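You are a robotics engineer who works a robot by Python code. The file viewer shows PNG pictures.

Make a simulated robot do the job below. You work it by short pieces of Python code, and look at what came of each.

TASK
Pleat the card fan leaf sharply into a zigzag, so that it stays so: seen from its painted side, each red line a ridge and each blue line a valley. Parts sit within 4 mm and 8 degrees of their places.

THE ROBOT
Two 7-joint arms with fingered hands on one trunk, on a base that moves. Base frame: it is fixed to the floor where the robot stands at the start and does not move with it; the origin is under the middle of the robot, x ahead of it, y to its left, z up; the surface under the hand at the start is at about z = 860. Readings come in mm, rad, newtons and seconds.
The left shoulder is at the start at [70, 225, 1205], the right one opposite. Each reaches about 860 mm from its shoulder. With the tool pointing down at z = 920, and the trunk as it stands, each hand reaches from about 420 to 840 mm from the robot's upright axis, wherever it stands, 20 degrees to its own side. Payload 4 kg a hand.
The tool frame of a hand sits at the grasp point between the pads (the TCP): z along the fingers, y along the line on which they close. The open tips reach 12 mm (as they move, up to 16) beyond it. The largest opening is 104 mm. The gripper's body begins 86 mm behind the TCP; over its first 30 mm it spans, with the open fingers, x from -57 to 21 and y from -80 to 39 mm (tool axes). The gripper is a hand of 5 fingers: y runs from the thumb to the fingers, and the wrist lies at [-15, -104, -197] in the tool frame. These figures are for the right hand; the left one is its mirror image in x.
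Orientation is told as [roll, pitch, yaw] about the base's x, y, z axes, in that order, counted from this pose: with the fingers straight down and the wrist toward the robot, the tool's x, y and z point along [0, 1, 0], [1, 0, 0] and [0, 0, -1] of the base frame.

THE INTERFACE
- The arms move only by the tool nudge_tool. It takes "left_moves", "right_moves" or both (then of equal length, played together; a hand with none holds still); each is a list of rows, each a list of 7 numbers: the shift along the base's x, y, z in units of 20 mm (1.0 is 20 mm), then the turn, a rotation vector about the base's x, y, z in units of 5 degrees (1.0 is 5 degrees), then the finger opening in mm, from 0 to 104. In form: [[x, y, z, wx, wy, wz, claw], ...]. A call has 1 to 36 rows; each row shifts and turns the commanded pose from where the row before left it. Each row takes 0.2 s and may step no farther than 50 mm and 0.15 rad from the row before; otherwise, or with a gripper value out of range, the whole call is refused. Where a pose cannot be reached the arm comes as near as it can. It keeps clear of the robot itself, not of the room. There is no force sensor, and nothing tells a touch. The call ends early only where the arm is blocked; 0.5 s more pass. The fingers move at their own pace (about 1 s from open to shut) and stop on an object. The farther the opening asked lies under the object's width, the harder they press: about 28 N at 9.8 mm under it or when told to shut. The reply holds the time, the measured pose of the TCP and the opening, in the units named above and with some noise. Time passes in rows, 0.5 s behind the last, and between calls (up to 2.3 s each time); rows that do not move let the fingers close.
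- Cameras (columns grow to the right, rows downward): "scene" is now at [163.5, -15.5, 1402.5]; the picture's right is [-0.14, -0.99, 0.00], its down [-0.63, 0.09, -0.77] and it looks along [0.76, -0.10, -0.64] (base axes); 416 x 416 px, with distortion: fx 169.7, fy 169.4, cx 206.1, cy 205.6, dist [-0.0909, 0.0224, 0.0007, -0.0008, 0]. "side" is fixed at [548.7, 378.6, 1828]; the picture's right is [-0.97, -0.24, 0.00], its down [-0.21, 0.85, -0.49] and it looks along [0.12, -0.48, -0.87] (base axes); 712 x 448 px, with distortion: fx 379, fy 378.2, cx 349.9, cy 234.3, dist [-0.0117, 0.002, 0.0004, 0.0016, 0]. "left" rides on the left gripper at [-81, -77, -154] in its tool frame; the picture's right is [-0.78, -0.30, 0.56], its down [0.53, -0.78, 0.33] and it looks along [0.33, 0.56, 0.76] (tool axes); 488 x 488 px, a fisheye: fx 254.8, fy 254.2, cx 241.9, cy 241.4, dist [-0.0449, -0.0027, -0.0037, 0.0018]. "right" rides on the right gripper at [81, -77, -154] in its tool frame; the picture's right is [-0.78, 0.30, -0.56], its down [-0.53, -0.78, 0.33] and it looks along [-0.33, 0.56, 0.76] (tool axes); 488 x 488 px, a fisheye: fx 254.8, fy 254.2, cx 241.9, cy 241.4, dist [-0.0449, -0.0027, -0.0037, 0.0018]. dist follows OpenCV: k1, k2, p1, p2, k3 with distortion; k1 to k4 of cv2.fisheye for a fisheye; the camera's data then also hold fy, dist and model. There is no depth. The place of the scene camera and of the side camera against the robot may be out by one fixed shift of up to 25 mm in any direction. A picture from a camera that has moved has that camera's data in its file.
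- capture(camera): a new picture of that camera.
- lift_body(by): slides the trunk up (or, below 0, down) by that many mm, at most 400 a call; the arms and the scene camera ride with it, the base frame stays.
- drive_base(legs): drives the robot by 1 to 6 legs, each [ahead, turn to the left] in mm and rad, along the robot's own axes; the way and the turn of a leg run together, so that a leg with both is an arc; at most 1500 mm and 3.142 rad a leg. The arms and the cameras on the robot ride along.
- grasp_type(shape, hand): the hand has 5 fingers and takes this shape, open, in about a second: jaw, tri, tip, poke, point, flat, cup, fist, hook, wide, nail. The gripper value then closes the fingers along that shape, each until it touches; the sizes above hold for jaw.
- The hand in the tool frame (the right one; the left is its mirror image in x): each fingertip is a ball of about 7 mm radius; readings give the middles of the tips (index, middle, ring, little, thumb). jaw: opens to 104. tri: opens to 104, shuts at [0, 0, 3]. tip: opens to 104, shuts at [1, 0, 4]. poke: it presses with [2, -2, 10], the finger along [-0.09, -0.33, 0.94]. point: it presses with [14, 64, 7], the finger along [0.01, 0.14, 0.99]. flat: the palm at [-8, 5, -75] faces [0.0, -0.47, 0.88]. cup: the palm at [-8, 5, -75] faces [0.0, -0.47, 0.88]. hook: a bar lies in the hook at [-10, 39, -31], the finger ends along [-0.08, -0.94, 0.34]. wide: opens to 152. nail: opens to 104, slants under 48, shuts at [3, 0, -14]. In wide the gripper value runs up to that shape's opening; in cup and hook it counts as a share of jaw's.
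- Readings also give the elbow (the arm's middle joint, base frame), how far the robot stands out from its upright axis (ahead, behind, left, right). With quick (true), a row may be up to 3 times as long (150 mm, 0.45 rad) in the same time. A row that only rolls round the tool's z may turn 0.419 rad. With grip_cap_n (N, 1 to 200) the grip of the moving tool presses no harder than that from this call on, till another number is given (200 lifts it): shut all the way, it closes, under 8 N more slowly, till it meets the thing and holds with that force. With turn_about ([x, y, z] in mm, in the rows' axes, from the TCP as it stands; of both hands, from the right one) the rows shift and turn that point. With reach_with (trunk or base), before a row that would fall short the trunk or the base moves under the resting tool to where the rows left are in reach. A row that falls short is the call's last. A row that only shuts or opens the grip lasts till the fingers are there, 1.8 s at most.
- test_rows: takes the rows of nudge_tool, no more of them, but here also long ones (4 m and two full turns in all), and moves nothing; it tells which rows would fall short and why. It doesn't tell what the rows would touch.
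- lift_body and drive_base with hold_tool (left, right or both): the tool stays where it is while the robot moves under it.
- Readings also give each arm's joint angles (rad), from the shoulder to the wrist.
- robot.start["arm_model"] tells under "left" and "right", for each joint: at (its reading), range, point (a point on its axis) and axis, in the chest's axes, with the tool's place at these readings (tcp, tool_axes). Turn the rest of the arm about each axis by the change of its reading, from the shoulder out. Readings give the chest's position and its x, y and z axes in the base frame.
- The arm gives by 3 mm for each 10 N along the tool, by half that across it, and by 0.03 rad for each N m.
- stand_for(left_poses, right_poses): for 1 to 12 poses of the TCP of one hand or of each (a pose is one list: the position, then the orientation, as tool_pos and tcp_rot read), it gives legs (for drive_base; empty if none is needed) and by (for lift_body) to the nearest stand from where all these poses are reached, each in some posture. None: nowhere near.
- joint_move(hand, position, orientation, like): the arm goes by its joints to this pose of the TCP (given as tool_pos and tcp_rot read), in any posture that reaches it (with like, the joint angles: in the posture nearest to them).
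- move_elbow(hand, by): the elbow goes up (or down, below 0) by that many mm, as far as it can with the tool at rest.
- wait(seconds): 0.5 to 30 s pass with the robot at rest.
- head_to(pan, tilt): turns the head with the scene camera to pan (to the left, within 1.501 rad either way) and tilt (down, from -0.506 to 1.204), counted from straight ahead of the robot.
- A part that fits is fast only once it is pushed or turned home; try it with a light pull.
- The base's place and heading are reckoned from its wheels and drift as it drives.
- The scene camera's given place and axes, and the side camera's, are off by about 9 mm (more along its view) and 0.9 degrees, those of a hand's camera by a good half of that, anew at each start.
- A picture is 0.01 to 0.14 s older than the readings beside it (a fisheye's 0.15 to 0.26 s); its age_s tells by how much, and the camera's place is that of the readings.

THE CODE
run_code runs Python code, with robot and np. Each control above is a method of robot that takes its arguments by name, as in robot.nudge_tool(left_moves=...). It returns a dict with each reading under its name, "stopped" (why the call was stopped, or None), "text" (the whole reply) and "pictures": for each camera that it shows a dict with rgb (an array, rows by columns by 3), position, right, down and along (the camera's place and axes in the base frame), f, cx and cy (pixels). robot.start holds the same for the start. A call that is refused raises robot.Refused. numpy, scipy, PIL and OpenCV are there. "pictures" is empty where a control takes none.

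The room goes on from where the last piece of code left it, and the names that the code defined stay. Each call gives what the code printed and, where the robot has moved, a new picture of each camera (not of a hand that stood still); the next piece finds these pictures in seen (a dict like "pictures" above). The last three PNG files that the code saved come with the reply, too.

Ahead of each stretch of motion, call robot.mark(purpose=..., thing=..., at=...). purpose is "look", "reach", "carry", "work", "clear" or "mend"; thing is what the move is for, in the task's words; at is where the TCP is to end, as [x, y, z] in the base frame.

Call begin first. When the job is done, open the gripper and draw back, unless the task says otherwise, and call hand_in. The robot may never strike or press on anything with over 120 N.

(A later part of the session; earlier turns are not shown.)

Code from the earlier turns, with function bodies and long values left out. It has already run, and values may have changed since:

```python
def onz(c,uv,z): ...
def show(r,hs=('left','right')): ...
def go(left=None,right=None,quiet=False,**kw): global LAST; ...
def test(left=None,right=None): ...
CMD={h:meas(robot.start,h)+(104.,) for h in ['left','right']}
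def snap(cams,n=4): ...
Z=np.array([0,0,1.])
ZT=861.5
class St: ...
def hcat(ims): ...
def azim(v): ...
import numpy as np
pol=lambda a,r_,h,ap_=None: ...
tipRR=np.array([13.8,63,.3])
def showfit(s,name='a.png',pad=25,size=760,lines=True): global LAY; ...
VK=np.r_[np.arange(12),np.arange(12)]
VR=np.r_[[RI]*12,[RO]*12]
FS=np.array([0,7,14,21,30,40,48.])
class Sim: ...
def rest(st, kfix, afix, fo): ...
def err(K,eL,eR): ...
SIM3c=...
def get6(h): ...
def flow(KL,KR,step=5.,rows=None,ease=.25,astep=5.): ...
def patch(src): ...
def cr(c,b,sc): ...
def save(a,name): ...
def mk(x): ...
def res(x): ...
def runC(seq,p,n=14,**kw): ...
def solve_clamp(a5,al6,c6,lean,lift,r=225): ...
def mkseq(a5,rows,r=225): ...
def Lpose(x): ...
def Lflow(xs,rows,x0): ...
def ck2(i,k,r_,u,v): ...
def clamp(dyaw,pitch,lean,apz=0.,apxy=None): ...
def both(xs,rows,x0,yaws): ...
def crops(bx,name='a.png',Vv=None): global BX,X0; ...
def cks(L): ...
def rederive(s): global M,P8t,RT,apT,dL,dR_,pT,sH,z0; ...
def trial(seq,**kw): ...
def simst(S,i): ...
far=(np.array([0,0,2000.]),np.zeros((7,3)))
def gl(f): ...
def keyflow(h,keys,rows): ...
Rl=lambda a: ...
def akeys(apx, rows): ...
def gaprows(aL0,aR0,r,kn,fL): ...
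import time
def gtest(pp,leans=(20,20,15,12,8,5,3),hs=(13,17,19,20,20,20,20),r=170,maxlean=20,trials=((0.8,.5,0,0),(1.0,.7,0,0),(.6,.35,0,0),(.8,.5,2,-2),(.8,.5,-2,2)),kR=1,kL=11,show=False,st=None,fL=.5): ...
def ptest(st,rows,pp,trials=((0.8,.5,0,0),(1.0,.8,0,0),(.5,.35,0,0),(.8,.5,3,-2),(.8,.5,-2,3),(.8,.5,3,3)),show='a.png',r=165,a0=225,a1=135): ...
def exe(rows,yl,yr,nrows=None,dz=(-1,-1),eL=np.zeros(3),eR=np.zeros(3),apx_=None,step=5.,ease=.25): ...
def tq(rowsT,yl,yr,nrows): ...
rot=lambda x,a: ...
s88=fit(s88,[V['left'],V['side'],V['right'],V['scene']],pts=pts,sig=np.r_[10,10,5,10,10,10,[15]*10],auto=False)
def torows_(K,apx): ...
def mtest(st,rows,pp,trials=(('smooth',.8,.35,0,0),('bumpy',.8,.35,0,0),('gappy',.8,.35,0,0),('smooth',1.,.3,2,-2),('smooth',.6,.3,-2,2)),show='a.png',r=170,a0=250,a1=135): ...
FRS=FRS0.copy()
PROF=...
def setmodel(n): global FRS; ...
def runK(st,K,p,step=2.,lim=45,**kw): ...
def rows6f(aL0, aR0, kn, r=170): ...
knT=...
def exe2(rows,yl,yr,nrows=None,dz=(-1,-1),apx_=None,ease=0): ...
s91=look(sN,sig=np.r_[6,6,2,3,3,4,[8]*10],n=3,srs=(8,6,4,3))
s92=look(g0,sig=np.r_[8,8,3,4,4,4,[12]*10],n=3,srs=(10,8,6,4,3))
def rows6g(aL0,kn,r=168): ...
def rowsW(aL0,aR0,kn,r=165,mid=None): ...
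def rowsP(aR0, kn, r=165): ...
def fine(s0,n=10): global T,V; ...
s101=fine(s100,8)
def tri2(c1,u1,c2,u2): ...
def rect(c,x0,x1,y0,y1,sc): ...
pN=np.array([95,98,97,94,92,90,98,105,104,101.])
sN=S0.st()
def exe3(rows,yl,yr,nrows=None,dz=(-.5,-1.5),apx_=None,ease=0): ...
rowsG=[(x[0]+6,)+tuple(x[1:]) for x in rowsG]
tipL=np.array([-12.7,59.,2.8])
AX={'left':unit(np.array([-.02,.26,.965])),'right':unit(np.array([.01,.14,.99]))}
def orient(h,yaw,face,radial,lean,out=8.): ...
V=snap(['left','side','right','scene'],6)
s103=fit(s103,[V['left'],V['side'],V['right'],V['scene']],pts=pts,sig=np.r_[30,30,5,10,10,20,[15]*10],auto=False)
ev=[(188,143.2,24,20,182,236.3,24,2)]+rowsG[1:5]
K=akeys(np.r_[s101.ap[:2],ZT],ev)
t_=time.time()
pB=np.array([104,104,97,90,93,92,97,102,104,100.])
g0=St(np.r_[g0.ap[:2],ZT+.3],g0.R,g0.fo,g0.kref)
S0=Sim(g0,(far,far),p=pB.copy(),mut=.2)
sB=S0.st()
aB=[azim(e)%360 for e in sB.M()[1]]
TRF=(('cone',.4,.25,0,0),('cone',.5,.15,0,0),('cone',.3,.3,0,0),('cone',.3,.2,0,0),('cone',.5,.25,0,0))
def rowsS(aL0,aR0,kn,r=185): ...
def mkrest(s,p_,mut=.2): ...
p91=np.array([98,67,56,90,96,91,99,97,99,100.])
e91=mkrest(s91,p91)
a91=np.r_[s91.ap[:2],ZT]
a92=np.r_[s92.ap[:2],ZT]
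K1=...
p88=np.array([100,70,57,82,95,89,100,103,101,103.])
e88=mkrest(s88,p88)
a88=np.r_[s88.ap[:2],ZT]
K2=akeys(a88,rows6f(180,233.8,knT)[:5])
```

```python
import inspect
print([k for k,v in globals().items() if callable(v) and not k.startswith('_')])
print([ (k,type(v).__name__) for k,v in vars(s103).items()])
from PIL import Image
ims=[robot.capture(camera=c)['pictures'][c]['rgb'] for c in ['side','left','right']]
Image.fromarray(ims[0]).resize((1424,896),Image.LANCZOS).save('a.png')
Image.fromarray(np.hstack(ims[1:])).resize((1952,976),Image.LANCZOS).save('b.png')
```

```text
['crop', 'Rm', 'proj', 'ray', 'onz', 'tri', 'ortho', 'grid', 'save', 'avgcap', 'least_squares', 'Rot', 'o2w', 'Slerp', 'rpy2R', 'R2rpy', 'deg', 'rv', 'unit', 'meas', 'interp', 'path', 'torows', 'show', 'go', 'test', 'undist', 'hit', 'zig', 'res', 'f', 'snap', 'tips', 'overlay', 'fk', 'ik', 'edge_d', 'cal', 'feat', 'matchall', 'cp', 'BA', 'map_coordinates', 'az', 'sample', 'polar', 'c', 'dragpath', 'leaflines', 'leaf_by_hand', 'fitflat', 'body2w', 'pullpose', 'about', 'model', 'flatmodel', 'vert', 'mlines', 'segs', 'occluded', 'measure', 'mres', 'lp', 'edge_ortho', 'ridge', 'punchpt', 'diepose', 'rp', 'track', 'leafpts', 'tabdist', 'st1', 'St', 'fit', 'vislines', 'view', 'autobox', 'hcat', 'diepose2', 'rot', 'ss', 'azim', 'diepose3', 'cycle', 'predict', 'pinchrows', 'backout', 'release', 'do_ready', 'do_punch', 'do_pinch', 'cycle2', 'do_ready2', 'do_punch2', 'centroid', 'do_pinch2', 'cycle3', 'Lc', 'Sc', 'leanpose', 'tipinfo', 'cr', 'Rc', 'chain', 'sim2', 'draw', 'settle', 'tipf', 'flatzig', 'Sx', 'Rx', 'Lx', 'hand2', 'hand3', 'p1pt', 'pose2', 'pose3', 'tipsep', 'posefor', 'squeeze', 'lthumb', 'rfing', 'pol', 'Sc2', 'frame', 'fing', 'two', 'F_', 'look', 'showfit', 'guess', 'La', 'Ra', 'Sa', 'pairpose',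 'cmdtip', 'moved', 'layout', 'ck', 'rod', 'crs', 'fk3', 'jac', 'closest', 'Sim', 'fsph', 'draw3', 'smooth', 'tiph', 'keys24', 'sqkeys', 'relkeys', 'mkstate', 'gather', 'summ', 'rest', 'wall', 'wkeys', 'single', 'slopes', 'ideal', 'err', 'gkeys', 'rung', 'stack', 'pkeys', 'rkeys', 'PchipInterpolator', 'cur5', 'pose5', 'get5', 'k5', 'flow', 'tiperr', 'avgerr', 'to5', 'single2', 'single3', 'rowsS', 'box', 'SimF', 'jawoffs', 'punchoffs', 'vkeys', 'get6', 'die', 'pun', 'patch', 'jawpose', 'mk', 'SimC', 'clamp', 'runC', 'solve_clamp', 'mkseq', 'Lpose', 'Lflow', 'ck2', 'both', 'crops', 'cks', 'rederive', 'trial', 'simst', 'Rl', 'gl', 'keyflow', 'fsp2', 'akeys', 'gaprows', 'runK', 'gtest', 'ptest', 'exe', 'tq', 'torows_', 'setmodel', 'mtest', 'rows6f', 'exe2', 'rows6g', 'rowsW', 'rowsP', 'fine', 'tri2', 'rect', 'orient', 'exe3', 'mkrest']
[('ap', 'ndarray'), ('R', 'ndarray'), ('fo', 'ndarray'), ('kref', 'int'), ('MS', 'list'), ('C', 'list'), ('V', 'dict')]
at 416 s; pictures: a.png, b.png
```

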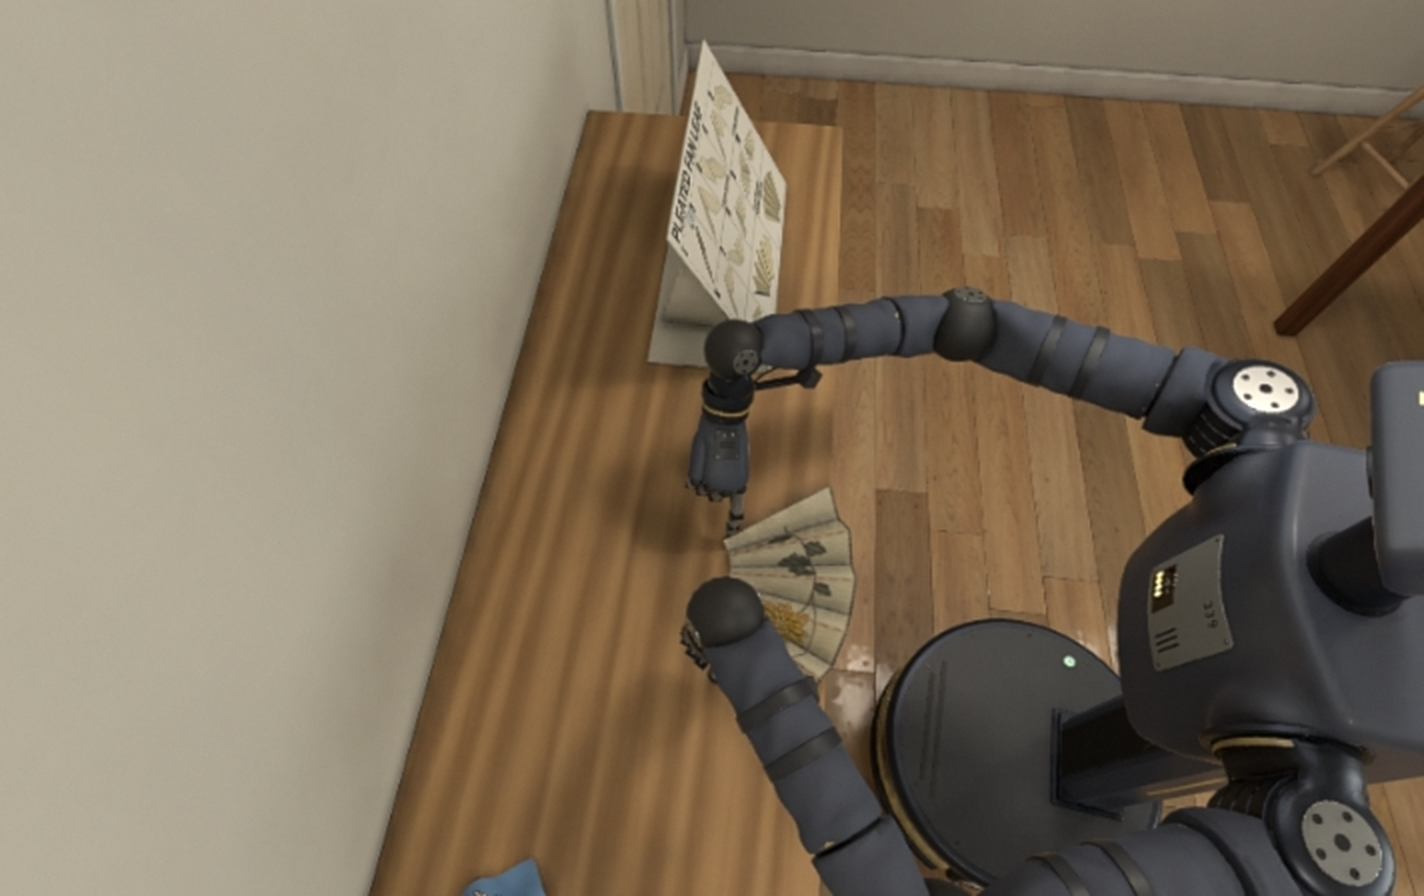

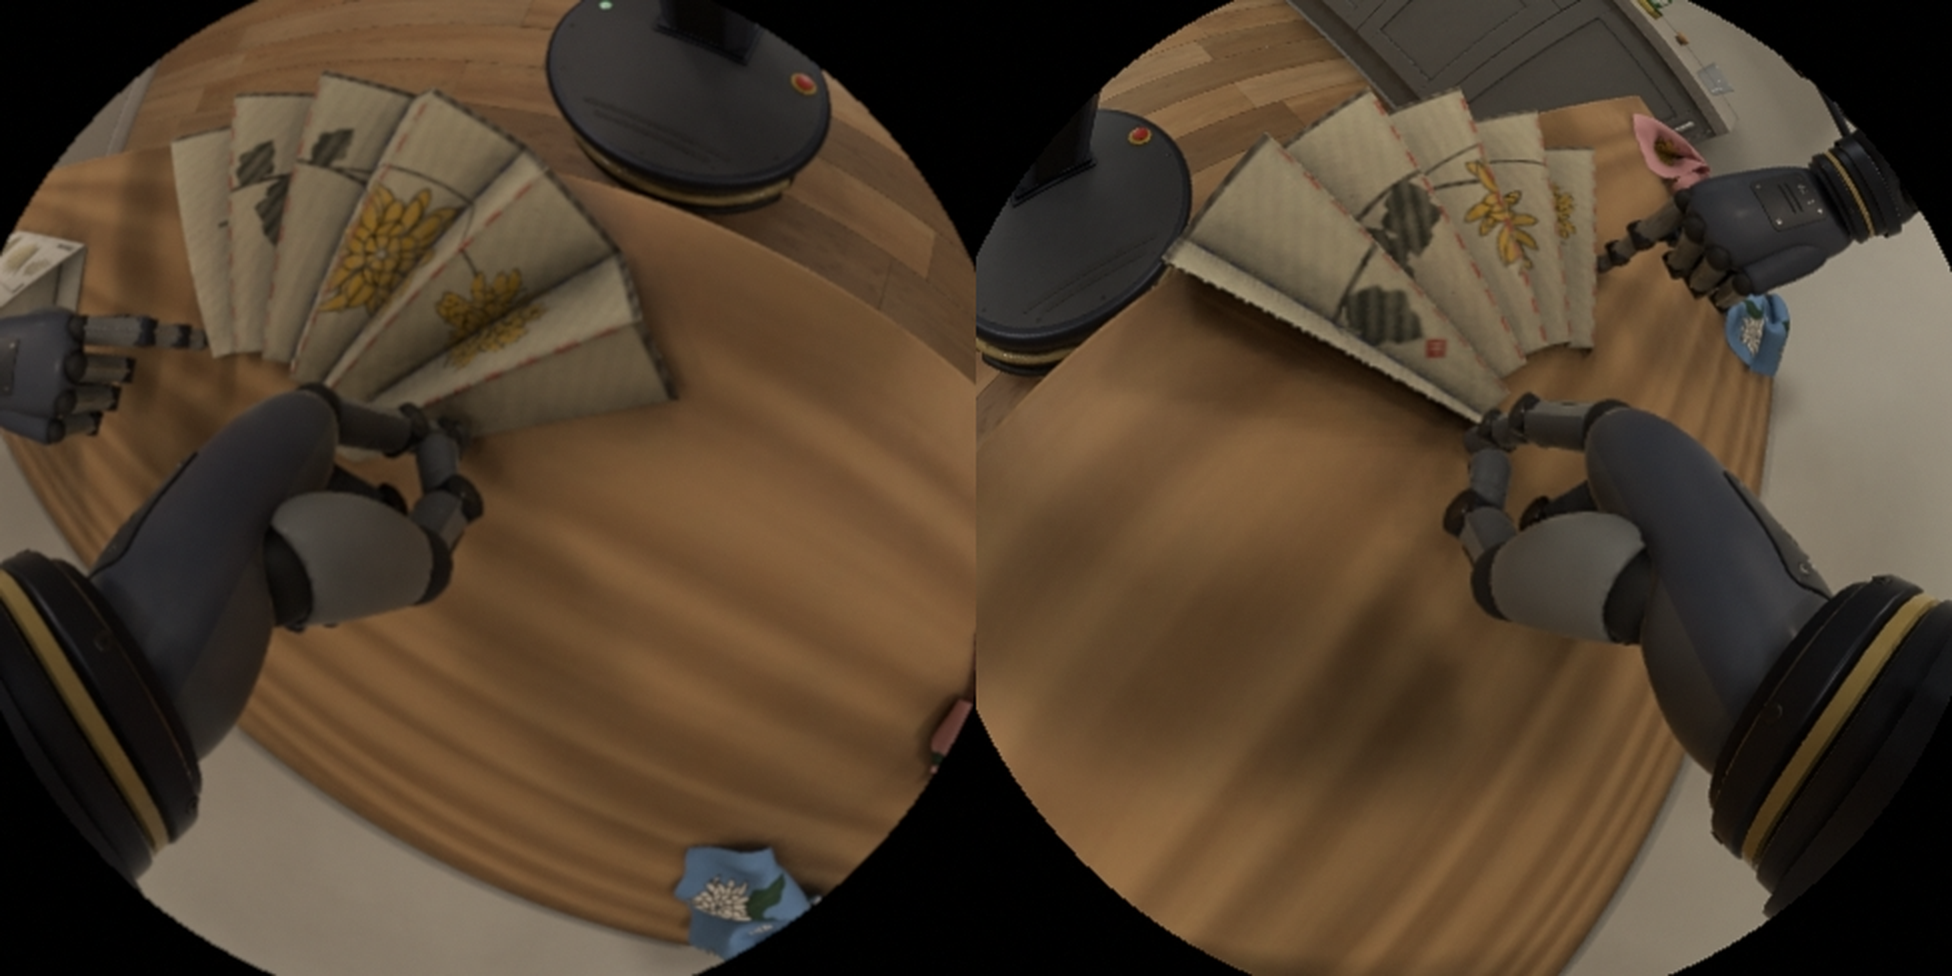

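```python
import time,linecache,io
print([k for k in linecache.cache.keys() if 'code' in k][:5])
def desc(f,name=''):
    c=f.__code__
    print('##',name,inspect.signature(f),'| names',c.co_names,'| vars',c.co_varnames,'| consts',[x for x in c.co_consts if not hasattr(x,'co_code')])
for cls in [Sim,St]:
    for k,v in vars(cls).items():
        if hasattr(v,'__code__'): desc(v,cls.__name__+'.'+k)
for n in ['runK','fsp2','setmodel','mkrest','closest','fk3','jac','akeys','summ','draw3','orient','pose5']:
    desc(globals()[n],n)
```

```text
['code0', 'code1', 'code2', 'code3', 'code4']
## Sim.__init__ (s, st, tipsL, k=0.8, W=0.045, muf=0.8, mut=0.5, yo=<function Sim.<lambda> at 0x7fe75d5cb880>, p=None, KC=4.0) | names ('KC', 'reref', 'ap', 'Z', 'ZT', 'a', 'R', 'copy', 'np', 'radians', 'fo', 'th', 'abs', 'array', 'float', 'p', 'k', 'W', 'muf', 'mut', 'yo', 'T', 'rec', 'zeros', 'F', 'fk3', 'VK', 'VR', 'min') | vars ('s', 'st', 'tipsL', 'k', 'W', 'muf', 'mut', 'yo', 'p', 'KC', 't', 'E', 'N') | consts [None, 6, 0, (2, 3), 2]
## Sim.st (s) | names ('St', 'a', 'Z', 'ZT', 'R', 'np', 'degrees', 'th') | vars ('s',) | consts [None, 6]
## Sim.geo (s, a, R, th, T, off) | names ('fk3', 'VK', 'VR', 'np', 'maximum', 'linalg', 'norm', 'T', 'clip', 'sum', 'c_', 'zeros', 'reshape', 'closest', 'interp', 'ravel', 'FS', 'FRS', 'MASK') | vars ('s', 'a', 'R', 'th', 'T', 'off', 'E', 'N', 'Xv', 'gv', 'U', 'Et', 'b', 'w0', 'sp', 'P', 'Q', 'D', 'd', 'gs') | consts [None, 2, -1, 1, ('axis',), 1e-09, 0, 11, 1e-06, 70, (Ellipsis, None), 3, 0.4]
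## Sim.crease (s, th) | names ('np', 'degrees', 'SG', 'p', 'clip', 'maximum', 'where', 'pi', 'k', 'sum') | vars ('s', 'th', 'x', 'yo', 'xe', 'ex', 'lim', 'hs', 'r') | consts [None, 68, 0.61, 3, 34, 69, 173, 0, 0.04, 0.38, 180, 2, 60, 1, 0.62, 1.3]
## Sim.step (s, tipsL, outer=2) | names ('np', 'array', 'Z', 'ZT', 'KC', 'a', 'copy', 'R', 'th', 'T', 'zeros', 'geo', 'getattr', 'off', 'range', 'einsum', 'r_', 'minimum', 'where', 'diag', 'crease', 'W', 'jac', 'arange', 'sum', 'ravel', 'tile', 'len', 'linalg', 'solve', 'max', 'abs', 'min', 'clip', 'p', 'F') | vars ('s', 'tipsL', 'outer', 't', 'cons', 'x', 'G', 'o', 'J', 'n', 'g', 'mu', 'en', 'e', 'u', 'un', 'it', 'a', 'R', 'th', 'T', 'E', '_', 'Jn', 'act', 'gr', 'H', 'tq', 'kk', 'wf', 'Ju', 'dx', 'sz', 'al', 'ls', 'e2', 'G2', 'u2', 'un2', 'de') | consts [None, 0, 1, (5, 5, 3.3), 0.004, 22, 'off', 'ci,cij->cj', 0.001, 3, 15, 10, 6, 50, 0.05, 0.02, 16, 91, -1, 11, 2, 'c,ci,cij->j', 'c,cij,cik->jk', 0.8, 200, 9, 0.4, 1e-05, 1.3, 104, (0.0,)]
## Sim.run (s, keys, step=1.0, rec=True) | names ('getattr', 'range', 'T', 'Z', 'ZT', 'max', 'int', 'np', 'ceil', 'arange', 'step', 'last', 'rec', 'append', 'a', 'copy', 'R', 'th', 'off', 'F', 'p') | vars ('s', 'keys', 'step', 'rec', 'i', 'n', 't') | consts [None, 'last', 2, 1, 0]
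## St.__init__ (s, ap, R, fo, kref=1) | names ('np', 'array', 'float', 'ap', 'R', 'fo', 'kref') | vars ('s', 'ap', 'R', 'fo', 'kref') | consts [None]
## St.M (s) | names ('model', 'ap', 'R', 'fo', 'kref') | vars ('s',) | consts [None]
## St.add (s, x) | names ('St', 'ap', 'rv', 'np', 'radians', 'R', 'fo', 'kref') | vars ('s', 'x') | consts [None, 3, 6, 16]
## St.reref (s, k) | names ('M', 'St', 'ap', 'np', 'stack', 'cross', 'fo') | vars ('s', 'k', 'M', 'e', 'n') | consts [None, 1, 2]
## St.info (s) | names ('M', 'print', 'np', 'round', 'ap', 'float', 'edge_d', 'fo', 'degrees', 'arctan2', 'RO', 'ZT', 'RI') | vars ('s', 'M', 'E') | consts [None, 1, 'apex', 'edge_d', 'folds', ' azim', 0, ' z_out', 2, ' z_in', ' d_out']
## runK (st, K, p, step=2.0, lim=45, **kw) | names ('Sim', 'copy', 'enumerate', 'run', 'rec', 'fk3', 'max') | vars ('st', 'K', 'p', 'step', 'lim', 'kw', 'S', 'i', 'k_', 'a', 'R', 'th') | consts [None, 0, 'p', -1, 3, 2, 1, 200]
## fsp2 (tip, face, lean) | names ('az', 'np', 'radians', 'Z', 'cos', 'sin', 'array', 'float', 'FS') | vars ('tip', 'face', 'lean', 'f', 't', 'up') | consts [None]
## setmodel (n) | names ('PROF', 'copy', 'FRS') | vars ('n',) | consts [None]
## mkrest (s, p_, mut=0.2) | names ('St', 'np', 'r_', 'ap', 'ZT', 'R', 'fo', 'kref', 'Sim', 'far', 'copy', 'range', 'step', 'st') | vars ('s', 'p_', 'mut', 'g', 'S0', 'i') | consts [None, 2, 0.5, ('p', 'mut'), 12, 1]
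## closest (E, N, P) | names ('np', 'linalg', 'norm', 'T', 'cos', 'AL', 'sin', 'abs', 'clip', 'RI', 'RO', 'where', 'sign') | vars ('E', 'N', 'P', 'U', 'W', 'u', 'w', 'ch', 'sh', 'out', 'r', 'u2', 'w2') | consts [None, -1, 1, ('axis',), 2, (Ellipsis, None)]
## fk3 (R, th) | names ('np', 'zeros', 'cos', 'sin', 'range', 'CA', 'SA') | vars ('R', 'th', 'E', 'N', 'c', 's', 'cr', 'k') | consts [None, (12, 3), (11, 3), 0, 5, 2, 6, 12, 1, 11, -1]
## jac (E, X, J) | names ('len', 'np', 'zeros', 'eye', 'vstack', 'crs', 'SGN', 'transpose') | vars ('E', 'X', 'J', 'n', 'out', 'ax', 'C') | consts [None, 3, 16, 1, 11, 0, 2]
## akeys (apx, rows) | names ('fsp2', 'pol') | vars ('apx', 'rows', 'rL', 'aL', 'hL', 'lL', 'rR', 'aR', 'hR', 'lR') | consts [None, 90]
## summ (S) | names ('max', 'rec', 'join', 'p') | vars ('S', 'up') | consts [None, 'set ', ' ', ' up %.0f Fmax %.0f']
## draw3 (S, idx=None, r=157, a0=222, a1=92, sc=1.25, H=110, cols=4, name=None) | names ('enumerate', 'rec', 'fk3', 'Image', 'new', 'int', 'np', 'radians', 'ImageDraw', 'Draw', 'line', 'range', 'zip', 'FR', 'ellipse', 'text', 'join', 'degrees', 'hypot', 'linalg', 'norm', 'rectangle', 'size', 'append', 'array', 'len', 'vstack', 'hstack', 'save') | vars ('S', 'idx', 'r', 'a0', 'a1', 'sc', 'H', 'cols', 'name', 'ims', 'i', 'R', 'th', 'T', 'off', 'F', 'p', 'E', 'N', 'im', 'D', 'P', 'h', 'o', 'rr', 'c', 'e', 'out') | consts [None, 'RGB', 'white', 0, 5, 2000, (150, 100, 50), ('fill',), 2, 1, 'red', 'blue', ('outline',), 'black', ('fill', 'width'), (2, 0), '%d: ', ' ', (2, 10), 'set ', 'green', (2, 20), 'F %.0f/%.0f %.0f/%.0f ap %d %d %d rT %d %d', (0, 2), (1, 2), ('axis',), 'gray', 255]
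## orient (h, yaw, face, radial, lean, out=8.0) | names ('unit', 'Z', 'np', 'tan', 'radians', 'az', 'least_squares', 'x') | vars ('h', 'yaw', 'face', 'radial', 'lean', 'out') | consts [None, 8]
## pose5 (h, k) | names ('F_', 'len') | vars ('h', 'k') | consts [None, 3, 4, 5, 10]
at 416 s; pictures: none, as the robot has not moved
```

```python
def src(f,maxl=80):
    c=f.__code__; e=linecache.cache.get(c.co_filename)
    L=e[2] if len(e)>2 else []
    i=c.co_firstlineno-1; ind=len(L[i])-len(L[i].lstrip()); out=[L[i]]
    for l in L[i+1:i+maxl]:
        if l.strip() and len(l)-len(l.lstrip())<=ind: break
        out.append(l)
    return ''.join(x if x.endswith('\n') else x+'\n' for x in out)
for k,v in vars(Sim).items():
    if hasattr(v,'__code__'): print(src(v))
for n in ['runK','fsp2','setmodel','mkrest','closest','fk3','jac','akeys','summ','draw3','mtest']:
    print(src(globals()[n]))
print(FS,FRS,MASK.shape,VK,VR,PROF)
```

```text
Traceback (most recent call last):
  File "code287", line 10, in <module>
    if hasattr(v,'__code__'): print(src(v))
                                    ~~~^^^
  File "code287", line 3, in src
    L=e[2] if len(e)>2 else []
              ~~~^^^
TypeError: object of type 'NoneType' has no len()
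at 416 s; pictures: none, as the robot has not moved
```

```python
for n in ['go','test','torows','tiperr','cmdtip','tips','get6','flow','pose5','F_','orient','exe3','pol','keyflow','look','fine','showfit','crops','cks','rest','snap','rpy2R','cr','cp','proj','ray']:
    try: print(src(globals()[n]))
    except Exception as e: print(n,e)
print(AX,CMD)
```

```text
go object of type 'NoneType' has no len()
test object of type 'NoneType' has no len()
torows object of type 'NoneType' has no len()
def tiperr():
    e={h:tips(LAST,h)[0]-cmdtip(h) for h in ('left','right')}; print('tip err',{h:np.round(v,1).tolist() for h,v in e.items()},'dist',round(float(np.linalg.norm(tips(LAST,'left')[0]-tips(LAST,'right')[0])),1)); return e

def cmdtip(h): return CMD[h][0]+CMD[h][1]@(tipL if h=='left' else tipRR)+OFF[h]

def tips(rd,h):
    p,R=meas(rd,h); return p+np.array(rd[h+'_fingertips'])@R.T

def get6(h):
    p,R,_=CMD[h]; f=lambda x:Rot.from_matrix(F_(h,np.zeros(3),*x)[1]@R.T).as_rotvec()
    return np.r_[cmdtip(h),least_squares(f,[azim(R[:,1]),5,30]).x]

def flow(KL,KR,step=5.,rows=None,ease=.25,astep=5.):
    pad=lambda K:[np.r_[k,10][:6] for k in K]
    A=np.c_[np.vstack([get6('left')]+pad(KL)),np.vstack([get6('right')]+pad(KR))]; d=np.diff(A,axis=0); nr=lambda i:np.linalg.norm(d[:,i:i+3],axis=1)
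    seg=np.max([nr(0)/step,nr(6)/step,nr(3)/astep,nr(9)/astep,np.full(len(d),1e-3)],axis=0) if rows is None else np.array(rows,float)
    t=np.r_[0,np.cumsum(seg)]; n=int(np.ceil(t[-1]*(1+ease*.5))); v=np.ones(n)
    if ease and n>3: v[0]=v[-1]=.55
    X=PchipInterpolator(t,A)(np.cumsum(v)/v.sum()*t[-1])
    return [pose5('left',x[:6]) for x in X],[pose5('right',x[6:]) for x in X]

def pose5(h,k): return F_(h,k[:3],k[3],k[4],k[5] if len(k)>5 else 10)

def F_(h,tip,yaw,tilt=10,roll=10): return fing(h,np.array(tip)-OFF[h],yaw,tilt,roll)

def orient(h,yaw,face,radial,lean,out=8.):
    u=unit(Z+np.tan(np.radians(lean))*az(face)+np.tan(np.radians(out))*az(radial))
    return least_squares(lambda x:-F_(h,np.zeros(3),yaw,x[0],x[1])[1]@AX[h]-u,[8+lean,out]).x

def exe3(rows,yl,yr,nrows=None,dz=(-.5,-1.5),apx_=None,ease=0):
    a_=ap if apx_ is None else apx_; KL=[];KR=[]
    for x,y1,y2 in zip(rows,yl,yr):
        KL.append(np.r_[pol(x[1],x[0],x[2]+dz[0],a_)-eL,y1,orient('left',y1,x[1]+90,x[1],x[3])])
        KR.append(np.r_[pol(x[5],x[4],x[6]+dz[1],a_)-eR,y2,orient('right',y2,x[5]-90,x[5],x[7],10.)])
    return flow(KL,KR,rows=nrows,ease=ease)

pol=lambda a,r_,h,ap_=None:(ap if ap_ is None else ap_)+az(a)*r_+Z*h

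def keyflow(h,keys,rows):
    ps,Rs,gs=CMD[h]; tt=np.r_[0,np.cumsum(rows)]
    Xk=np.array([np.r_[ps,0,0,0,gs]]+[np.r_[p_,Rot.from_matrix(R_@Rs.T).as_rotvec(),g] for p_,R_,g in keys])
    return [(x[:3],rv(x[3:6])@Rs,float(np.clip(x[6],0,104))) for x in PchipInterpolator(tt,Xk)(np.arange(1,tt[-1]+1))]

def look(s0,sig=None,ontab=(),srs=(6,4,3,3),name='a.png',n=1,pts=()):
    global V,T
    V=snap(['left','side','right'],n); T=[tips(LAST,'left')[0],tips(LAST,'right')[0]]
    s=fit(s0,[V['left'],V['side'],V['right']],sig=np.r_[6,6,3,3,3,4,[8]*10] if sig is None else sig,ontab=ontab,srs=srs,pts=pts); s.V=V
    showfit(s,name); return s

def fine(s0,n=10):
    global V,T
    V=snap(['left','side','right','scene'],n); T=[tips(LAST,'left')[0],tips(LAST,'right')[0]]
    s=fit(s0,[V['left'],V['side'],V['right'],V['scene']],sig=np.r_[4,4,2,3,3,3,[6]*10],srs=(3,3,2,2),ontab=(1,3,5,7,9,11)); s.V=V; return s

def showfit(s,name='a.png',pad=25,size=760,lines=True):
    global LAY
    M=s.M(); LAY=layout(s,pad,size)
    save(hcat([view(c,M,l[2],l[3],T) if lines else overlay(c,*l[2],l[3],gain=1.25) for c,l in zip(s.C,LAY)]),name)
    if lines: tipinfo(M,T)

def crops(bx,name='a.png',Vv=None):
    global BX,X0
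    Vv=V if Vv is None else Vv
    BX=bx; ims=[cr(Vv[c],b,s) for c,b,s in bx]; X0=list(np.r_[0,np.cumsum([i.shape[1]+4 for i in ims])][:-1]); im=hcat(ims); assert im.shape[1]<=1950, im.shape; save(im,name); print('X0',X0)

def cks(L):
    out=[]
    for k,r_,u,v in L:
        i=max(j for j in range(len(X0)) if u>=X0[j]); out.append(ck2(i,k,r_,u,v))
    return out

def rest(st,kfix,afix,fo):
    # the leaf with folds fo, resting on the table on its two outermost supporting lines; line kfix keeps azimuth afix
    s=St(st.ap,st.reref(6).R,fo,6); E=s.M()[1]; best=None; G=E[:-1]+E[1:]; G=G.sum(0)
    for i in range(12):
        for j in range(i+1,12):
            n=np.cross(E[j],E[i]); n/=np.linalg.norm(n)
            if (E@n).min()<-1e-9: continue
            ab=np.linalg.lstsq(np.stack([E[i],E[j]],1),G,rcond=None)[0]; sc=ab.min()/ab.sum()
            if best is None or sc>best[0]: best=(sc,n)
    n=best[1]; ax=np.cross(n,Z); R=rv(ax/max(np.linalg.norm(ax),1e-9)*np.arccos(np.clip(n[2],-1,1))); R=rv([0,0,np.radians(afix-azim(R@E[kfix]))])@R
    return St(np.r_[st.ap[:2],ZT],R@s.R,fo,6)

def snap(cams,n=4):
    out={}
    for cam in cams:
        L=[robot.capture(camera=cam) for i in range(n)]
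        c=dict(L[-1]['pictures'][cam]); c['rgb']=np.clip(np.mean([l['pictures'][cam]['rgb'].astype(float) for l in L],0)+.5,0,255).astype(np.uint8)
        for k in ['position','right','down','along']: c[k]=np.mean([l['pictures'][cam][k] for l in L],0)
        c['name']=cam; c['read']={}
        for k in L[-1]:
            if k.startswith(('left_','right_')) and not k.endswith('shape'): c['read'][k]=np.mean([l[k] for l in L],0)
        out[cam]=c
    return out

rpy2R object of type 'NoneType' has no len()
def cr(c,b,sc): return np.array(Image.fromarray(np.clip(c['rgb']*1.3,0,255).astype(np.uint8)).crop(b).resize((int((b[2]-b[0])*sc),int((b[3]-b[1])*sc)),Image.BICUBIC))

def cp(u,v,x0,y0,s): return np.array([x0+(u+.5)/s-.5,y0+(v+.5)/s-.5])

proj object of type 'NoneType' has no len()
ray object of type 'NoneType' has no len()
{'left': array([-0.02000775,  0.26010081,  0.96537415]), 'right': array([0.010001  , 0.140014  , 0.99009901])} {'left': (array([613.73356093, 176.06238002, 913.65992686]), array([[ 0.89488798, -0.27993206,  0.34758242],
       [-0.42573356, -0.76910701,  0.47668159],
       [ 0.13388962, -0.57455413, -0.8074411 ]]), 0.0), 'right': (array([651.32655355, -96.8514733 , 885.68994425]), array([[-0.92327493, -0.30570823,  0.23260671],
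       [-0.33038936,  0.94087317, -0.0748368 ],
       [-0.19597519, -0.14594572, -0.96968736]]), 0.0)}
at 416 s; pictures: none, as the robot has not moved
```

```python
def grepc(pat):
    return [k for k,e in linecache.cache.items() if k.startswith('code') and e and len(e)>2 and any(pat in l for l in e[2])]
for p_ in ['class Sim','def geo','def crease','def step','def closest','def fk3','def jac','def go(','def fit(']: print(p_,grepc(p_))
for k,v in vars(Sim).items():
    if hasattr(v,'__code__'):
        print(k,v.__code__.co_filename)
        try: print(src(v))
        except Exception as e: pass
for n in ['runK','fsp2','setmodel','mkrest','closest','fk3','jac','akeys','summ','draw3','mtest','fing','simst']:
    try: print(src(globals()[n]))
    except Exception as e: print(n,globals()[n].__code__.co_filename)
print(FS,FRS,MASK.shape,VK,VR,PROF)
```

```text
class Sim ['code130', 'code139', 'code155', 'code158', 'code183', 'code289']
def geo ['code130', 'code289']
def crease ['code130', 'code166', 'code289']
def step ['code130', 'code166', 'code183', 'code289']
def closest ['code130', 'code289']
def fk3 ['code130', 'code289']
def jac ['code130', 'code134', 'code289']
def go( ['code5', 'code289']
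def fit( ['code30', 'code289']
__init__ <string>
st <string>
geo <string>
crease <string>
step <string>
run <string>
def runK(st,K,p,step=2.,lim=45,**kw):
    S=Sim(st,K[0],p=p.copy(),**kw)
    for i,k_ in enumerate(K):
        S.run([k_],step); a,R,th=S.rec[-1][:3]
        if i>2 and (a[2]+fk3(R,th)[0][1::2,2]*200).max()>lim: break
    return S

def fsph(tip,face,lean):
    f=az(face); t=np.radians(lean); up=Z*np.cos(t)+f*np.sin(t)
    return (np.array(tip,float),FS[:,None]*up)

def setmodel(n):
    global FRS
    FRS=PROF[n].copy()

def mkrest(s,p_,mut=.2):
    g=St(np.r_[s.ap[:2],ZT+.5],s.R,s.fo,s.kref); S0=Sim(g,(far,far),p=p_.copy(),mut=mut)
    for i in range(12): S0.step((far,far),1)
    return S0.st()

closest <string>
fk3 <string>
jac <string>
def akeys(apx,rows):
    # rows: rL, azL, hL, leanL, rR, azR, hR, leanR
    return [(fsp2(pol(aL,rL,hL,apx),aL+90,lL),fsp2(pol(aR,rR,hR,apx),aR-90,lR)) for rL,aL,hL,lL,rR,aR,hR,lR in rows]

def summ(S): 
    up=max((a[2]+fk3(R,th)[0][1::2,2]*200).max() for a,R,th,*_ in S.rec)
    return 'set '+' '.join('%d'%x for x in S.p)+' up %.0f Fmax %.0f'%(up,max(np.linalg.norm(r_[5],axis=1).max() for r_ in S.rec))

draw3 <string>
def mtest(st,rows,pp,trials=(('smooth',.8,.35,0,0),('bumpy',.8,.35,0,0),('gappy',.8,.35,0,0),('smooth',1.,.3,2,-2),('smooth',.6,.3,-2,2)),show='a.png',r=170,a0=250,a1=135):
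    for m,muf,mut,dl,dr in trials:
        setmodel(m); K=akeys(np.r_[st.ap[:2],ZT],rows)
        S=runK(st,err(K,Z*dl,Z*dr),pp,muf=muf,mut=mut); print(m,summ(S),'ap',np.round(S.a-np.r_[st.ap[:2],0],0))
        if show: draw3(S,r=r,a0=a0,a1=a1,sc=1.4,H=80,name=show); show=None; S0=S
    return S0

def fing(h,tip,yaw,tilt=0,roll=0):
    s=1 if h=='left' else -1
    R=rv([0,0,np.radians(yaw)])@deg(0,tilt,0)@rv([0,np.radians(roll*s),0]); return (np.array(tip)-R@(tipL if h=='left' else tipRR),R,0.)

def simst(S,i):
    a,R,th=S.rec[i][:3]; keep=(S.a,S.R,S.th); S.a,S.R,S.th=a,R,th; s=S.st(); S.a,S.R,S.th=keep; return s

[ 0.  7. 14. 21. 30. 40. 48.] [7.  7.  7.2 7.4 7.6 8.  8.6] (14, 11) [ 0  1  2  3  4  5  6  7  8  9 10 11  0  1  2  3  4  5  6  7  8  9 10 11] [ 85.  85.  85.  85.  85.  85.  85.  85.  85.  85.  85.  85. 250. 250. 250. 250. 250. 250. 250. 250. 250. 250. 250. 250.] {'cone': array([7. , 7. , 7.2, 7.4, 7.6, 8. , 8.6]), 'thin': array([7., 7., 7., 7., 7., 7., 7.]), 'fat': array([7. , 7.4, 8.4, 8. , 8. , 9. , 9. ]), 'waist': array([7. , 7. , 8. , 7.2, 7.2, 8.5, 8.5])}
at 416 s; pictures: none, as the robot has not moved
```

```python
t=patch(SIM3c); i=t.index('    def crease'); print(t[:i]); j=t.index('    def step'); print(t[j:t.index('    def run')][:900])
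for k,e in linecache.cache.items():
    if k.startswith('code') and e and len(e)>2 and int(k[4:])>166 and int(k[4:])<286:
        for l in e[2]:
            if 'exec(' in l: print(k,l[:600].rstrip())
L=''.join(linecache.cache['code5'][2]); print(L[:3500])
```

```text
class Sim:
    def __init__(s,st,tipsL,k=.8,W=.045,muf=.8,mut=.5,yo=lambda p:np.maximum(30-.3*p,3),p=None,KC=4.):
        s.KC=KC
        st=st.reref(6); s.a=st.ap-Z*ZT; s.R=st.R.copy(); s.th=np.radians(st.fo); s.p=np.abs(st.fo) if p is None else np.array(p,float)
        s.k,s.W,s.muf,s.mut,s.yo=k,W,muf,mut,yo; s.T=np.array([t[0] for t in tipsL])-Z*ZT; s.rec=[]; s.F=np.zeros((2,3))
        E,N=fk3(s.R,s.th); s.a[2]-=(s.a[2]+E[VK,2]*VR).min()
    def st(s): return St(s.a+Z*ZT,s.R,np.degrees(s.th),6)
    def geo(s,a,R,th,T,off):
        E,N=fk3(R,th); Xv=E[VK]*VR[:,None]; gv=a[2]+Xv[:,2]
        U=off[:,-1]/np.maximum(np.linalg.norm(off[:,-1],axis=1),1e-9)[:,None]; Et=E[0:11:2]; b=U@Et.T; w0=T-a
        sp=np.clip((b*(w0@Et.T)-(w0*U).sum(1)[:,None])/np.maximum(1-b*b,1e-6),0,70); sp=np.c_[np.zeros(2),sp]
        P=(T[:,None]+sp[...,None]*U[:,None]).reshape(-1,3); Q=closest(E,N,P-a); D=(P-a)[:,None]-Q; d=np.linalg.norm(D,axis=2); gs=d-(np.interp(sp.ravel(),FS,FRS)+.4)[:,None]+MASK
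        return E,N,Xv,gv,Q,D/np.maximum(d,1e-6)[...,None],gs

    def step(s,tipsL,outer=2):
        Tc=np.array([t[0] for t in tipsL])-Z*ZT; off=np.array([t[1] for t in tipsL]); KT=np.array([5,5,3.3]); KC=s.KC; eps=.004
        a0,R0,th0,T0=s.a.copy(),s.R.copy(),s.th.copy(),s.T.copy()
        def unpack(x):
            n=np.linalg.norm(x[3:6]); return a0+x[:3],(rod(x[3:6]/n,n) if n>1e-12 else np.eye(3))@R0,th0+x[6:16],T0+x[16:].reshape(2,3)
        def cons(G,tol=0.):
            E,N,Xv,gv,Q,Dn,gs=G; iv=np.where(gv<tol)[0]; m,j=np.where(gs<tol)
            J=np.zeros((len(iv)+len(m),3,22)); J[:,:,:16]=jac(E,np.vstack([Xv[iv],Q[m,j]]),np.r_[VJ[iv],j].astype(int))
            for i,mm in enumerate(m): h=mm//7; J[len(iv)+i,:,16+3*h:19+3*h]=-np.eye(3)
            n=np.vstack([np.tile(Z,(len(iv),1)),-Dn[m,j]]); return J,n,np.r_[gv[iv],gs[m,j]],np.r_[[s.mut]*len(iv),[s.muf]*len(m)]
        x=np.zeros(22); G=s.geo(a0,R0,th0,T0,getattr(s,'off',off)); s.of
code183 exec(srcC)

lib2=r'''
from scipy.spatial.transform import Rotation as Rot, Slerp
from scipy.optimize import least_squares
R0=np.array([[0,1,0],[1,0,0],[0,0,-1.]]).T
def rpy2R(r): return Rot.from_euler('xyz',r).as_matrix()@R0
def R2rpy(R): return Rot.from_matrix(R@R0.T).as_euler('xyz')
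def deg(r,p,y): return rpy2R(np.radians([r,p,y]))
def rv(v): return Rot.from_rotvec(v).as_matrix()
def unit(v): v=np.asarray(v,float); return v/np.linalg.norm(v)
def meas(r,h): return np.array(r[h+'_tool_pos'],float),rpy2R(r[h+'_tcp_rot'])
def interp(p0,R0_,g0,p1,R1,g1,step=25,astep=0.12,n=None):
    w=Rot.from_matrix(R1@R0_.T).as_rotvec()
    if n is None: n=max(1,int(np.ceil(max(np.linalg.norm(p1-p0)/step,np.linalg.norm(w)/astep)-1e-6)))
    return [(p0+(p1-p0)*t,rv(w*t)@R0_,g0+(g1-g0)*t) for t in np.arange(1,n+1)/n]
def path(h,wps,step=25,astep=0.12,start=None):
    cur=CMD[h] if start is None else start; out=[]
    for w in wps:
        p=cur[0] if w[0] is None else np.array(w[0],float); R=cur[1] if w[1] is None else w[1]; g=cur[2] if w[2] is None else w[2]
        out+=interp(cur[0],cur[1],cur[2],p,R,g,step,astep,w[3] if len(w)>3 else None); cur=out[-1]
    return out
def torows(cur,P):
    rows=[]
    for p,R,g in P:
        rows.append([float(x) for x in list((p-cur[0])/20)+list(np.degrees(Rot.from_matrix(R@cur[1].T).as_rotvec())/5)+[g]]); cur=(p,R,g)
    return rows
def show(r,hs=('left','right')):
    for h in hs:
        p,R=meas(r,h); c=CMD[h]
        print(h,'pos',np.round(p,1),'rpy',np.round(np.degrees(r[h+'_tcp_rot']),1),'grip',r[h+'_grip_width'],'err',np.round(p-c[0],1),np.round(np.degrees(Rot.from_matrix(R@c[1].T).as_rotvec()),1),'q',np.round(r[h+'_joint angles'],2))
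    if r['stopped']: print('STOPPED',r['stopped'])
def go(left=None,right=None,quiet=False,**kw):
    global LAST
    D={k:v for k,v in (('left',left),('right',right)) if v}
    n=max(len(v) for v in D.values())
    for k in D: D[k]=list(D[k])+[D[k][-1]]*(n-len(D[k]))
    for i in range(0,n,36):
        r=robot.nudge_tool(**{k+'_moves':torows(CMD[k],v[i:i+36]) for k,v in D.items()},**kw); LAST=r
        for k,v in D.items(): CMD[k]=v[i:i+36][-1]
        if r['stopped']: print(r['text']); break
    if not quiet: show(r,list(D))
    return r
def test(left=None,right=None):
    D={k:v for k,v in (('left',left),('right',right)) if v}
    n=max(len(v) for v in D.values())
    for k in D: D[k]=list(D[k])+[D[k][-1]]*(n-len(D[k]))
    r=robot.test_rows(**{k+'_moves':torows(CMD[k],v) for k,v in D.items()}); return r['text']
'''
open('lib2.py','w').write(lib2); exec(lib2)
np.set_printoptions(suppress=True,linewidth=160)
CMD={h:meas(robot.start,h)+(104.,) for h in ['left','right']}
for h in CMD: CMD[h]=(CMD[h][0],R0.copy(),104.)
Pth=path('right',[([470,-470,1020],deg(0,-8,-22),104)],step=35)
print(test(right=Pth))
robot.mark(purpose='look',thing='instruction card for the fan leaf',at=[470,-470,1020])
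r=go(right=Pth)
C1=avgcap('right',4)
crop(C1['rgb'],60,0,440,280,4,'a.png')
at 416 s; pictures: none, as the robot has not moved
```

```python
out=[]
for k,v in list(globals().items()):
    Vv=None
    if isinstance(v,dict) and 'left' in v and isinstance(v['left'],dict) and 'rgb' in v['left']: Vv=v
    elif hasattr(v,'V') and isinstance(getattr(v,'V'),dict): Vv=v.V
    if Vv:
        for c in Vv.values():
            rd=c.get('read') if isinstance(c,dict) else None
            if rd and 'left_fingertips' in rd:
                out.append((k,np.round(rd['left_fingertips'][1]).tolist(),np.round(rd['right_fingertips'][1]).tolist(),round(float(np.linalg.norm(rd['left_tool_pos']-rd['right_tool_pos']))))); break
for o in out:
    if o[1][2]>-30 or o[2][2]>-30: print(o)
P0=robot.start['pictures']; print(P0.keys(), robot.start['right_fingertips'])
save(hcat([cr(P0['right'],(120,120,370,370),3.8),cr(P0['left'],(120,120,370,370),3.8)]),'a.png')
```

```text
dict_keys(['scene', 'right', 'left', 'side']) [[5.7, 57.9, 3.1], [-10.7, 59.7, 4.4], [-27.9, 59.2, 0.1], [-43.3, 57.6, -18.8], [-0.1, -59.0, 1.8]]
at 416 s; pictures: a.png
```

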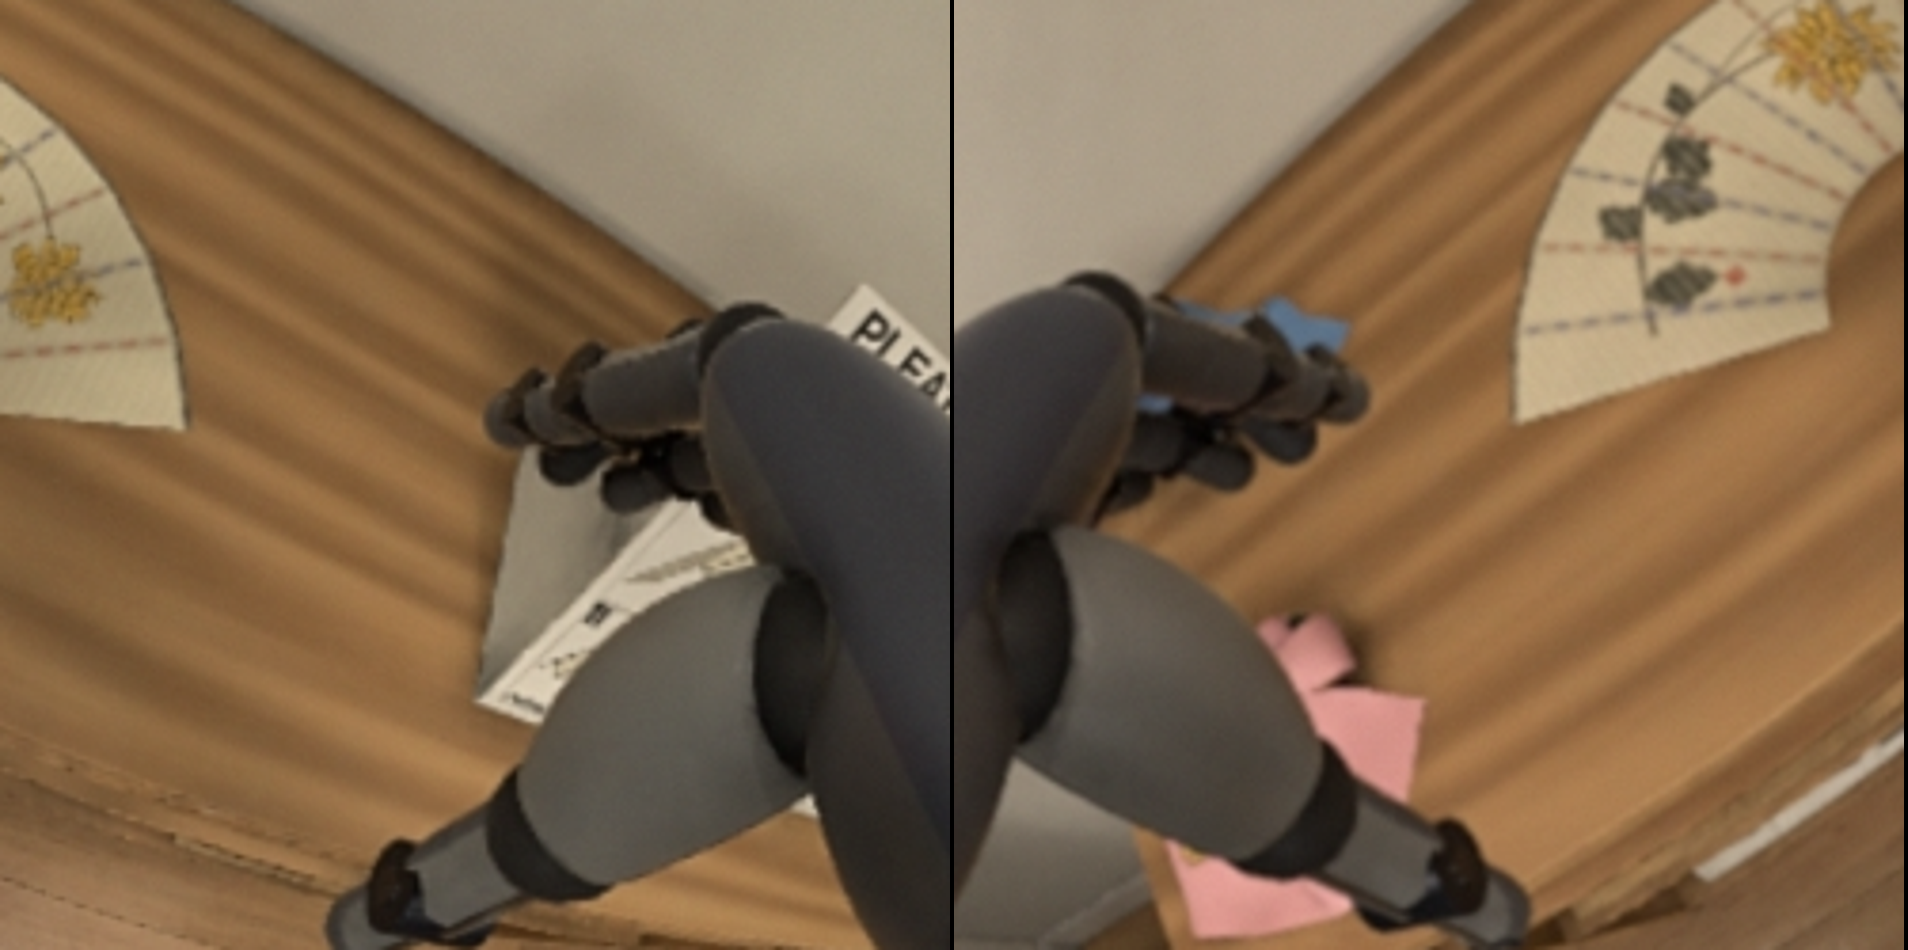

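```python
Vs=snap(['side'],2)['side']
for nm,uv in dict(cardBL=(650,360),cardFL=(775,365),cardFR=(785,185),wall1=(587,113),wall2=(372,890),cloth=(545,893),cloth2=(530,858)).items():
    print(nm,np.round(onz(Vs,np.array(uv)/2.,ZT)))
ap=np.r_[s103.ap[:2],ZT]; print(np.round(get6('left'),1),np.round(get6('right'),1))
KL=[np.r_[pol(124,175,24),-106,32,10],np.r_[505,238,ZT+45,-90,18,10]]
KR=[np.r_[pol(234,125,20),104,8,10],np.r_[490,-166,ZT+45,82,5,10]]
PL,PR=flow(KL,KR,step=16)
print(len(PL)); print(test(PL,PR))
for (pl,Rl_,_),(pr,Rr_,_) in zip(PL,PR):
    a_=pl+Rl_@tipL-ap; b_=pr+Rr_@tipRR-ap
    print(np.round([np.hypot(*a_[:2]),azim(a_)%360,a_[2],np.hypot(*b_[:2]),azim(b_)%360,b_[2]],1))
```

```text
cardBL [[ 800. -323.  862.]]
cardFL [[ 605. -360.  862.]]
cardFR [[ 665. -774.  861.]]
wall1 [[1088. -889.  862.]]
wall2 [[906. 465. 862.]]
cloth [[717. 421. 862.]]
cloth2 [[745. 392. 862.]]
[ 585.5  136.3  875.2 -110.    35.1    9.4] [619.2 -43.3 876.  108.    8.4  11.4]
14
every row is in reach
left fingertips at the last pose, as now bent (base frame): [[506.0, 239.0, 907.0], [519.0, 282.0, 988.0], [532.0, 281.0, 997.0], [544.0, 281.0, 1003.0], [496.0, 257.0, 943.0]]
right fingertips at the last pose, as now bent (base frame): [[490.0, -167.0, 908.0], [495.0, -233.0, 974.0], [508.0, -237.0, 982.0], [519.0, -238.0, 988.0], [478.0, -195.0, 936.0]]
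[159.1 129.8  17.  103.8 225.8  13.3]
[168.1 125.6  21.6 115.4 230.9  15.6]
[176.6 123.2  25.1 125.7 234.3  17.9]
[185.  121.8  28.  136.  236.2  20.2]
[194.1 120.9  30.9 147.6 237.   22.6]
[203.6 120.5  33.6 160.  237.   24.9]
[213.4 120.6  36.2 173.2 236.3  27.2]
[223.5 121.1  38.6 187.1 235.   29.5]
[233.9 122.   40.7 201.7 233.4  31.9]
[244.4 123.3  42.5 216.8 231.4  34.2]
[255.1 124.9  43.9 232.7 229.3  36.5]
[266.2 127.   45.  249.1 226.9  38.9]
[277.7 129.3  45.5 266.2 224.5  41.2]
[284.3 130.7  45.6 275.9 223.1  42.5]
at 416 s; pictures: scene, side
```

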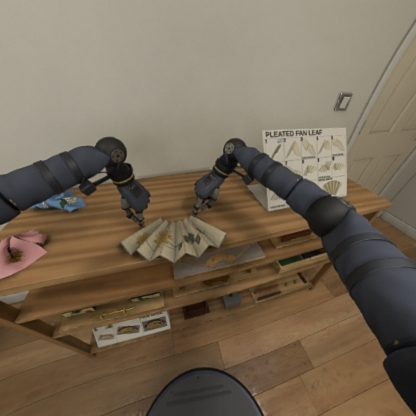

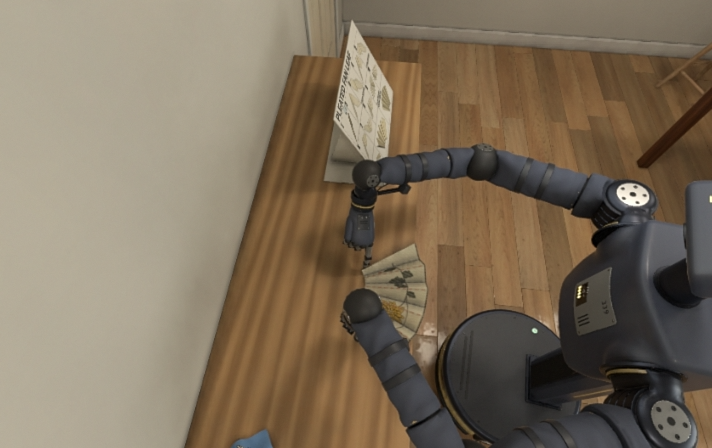

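```python
robot.mark(purpose='mend',thing='card fan leaf: reach its outer corners to push it back from the edge',at=[float(x) for x in PR[-1][0]])
go(PL,PR)
for h in ('left','right'):
    LAST=robot.grasp_type(shape='jaw',hand=h); CMD[h]=(CMD[h][0],CMD[h][1],104.)
    print(h,LAST[h+'_fingertips'],LAST[h+'_grip_width'],LAST['stopped'])
show(LAST)
s104=fine(s103,6); s104.info(); showfit(s104,'a.png')
save(hcat([cr(V['left'],(0,0,488,488),1.95),cr(V['right'],(0,0,488,488),1.95)]),'b.png')
```

```text
left pos [518.6 292.9 930. ] rpy [ 10.1  18.  -89.7] grip 0.0 err [ 0.3 -0.8 -0.1] [-0.  -0.1  0.2] q [ 1.55  1.07 -1.38  1.74  1.76 -1.42 -0.98]
right pos [ 495.8 -229.6  914.3] rpy [-10.    4.9  82.2] grip 0.0 err [ 0.9 -0.9  2.1] [0.1 0.  0.2] q [ 1.23  1.08 -1.06  1.9   1.72 -1.28 -0.74]
left [[-6.0, 59.4, 2.5], [10.4, 50.5, 5.4], [26.6, 53.5, 2.0], [42.8, 47.6, -13.8], [-2.1, -54.9, 3.8]] 94.7 None
right [[6.0, 54.9, 3.3], [-10.7, 53.8, 4.1], [-26.7, 50.7, 2.4], [-43.3, 45.9, -14.1], [2.7, -51.7, 4.8]] 95.9 None
left pos [518.7 292.7 929.8] rpy [  9.9  18.1 -89.7] grip 97.6 err [ 0.4 -1.  -0.3] [0.1 0.1 0.3] q [ 1.55  1.06 -1.38  1.73  1.76 -1.42 -0.98]
right pos [ 496.  -229.8  914. ] rpy [-9.8  4.8 82.2] grip 95.9 err [ 1.1 -1.1  1.8] [0.3 0.2 0.1] q [ 1.23  1.08 -1.06  1.9   1.72 -1.28 -0.74]
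apex [691.6  24.8 861.8] edge_d 217.0 folds [ -92.9   97.7  -97.3   92.5  -93.1   90.2  -95.8  102.  -100.9   97.7]
 azim [-140.  -148.7 -156.7 -164.4 -172.6  179.1  170.7  162.2  154.5  147.2  139.1  131.4]
 z_out [36.6  0.3 39.3 -0.7 37.4 -0.4 37.3  0.6 40.8 -0.3 38.6 -1.5]
 z_in [12.6  0.3 13.6 -0.  12.9  0.1 12.9  0.4 14.1  0.1 13.3 -0.3]
 d_out [  8.1 -11.9 -20.7 -30.6 -30.3 -30.3 -19.7  -8.9  10.2  26.7  53.1  77.8]
 sd folds [1.1 1.2 1.2 1.4 1.3 1.4 1.2 1.3 1.1 1.4] rms 0.62 [36, 66, 36, 54]
apex [691.6  24.8 861.8] edge_d 217.0 folds [ -92.9   97.7  -97.3   92.5  -93.1   90.2  -95.8  102.  -100.9   97.7]
 azim [-140.  -148.7 -156.7 -164.4 -172.6  179.1  170.7  162.2  154.5  147.2  139.1  131.4]
 z_out [36.6  0.3 39.3 -0.7 37.4 -0.4 37.3  0.6 40.8 -0.3 38.6 -1.5]
 z_in [12.6  0.3 13.6 -0.  12.9  0.1 12.9  0.4 14.1  0.1 13.3 -0.3]
 d_out [  8.1 -11.9 -20.7 -30.6 -30.3 -30.3 -19.7  -8.9  10.2  26.7  53.1  77.8]
r 281 az 130.0 h 46.5 []
r 282 az 226.0 h 43.7 []
at 426 s; pictures: scene, right, left, side, a.png, b.png
```

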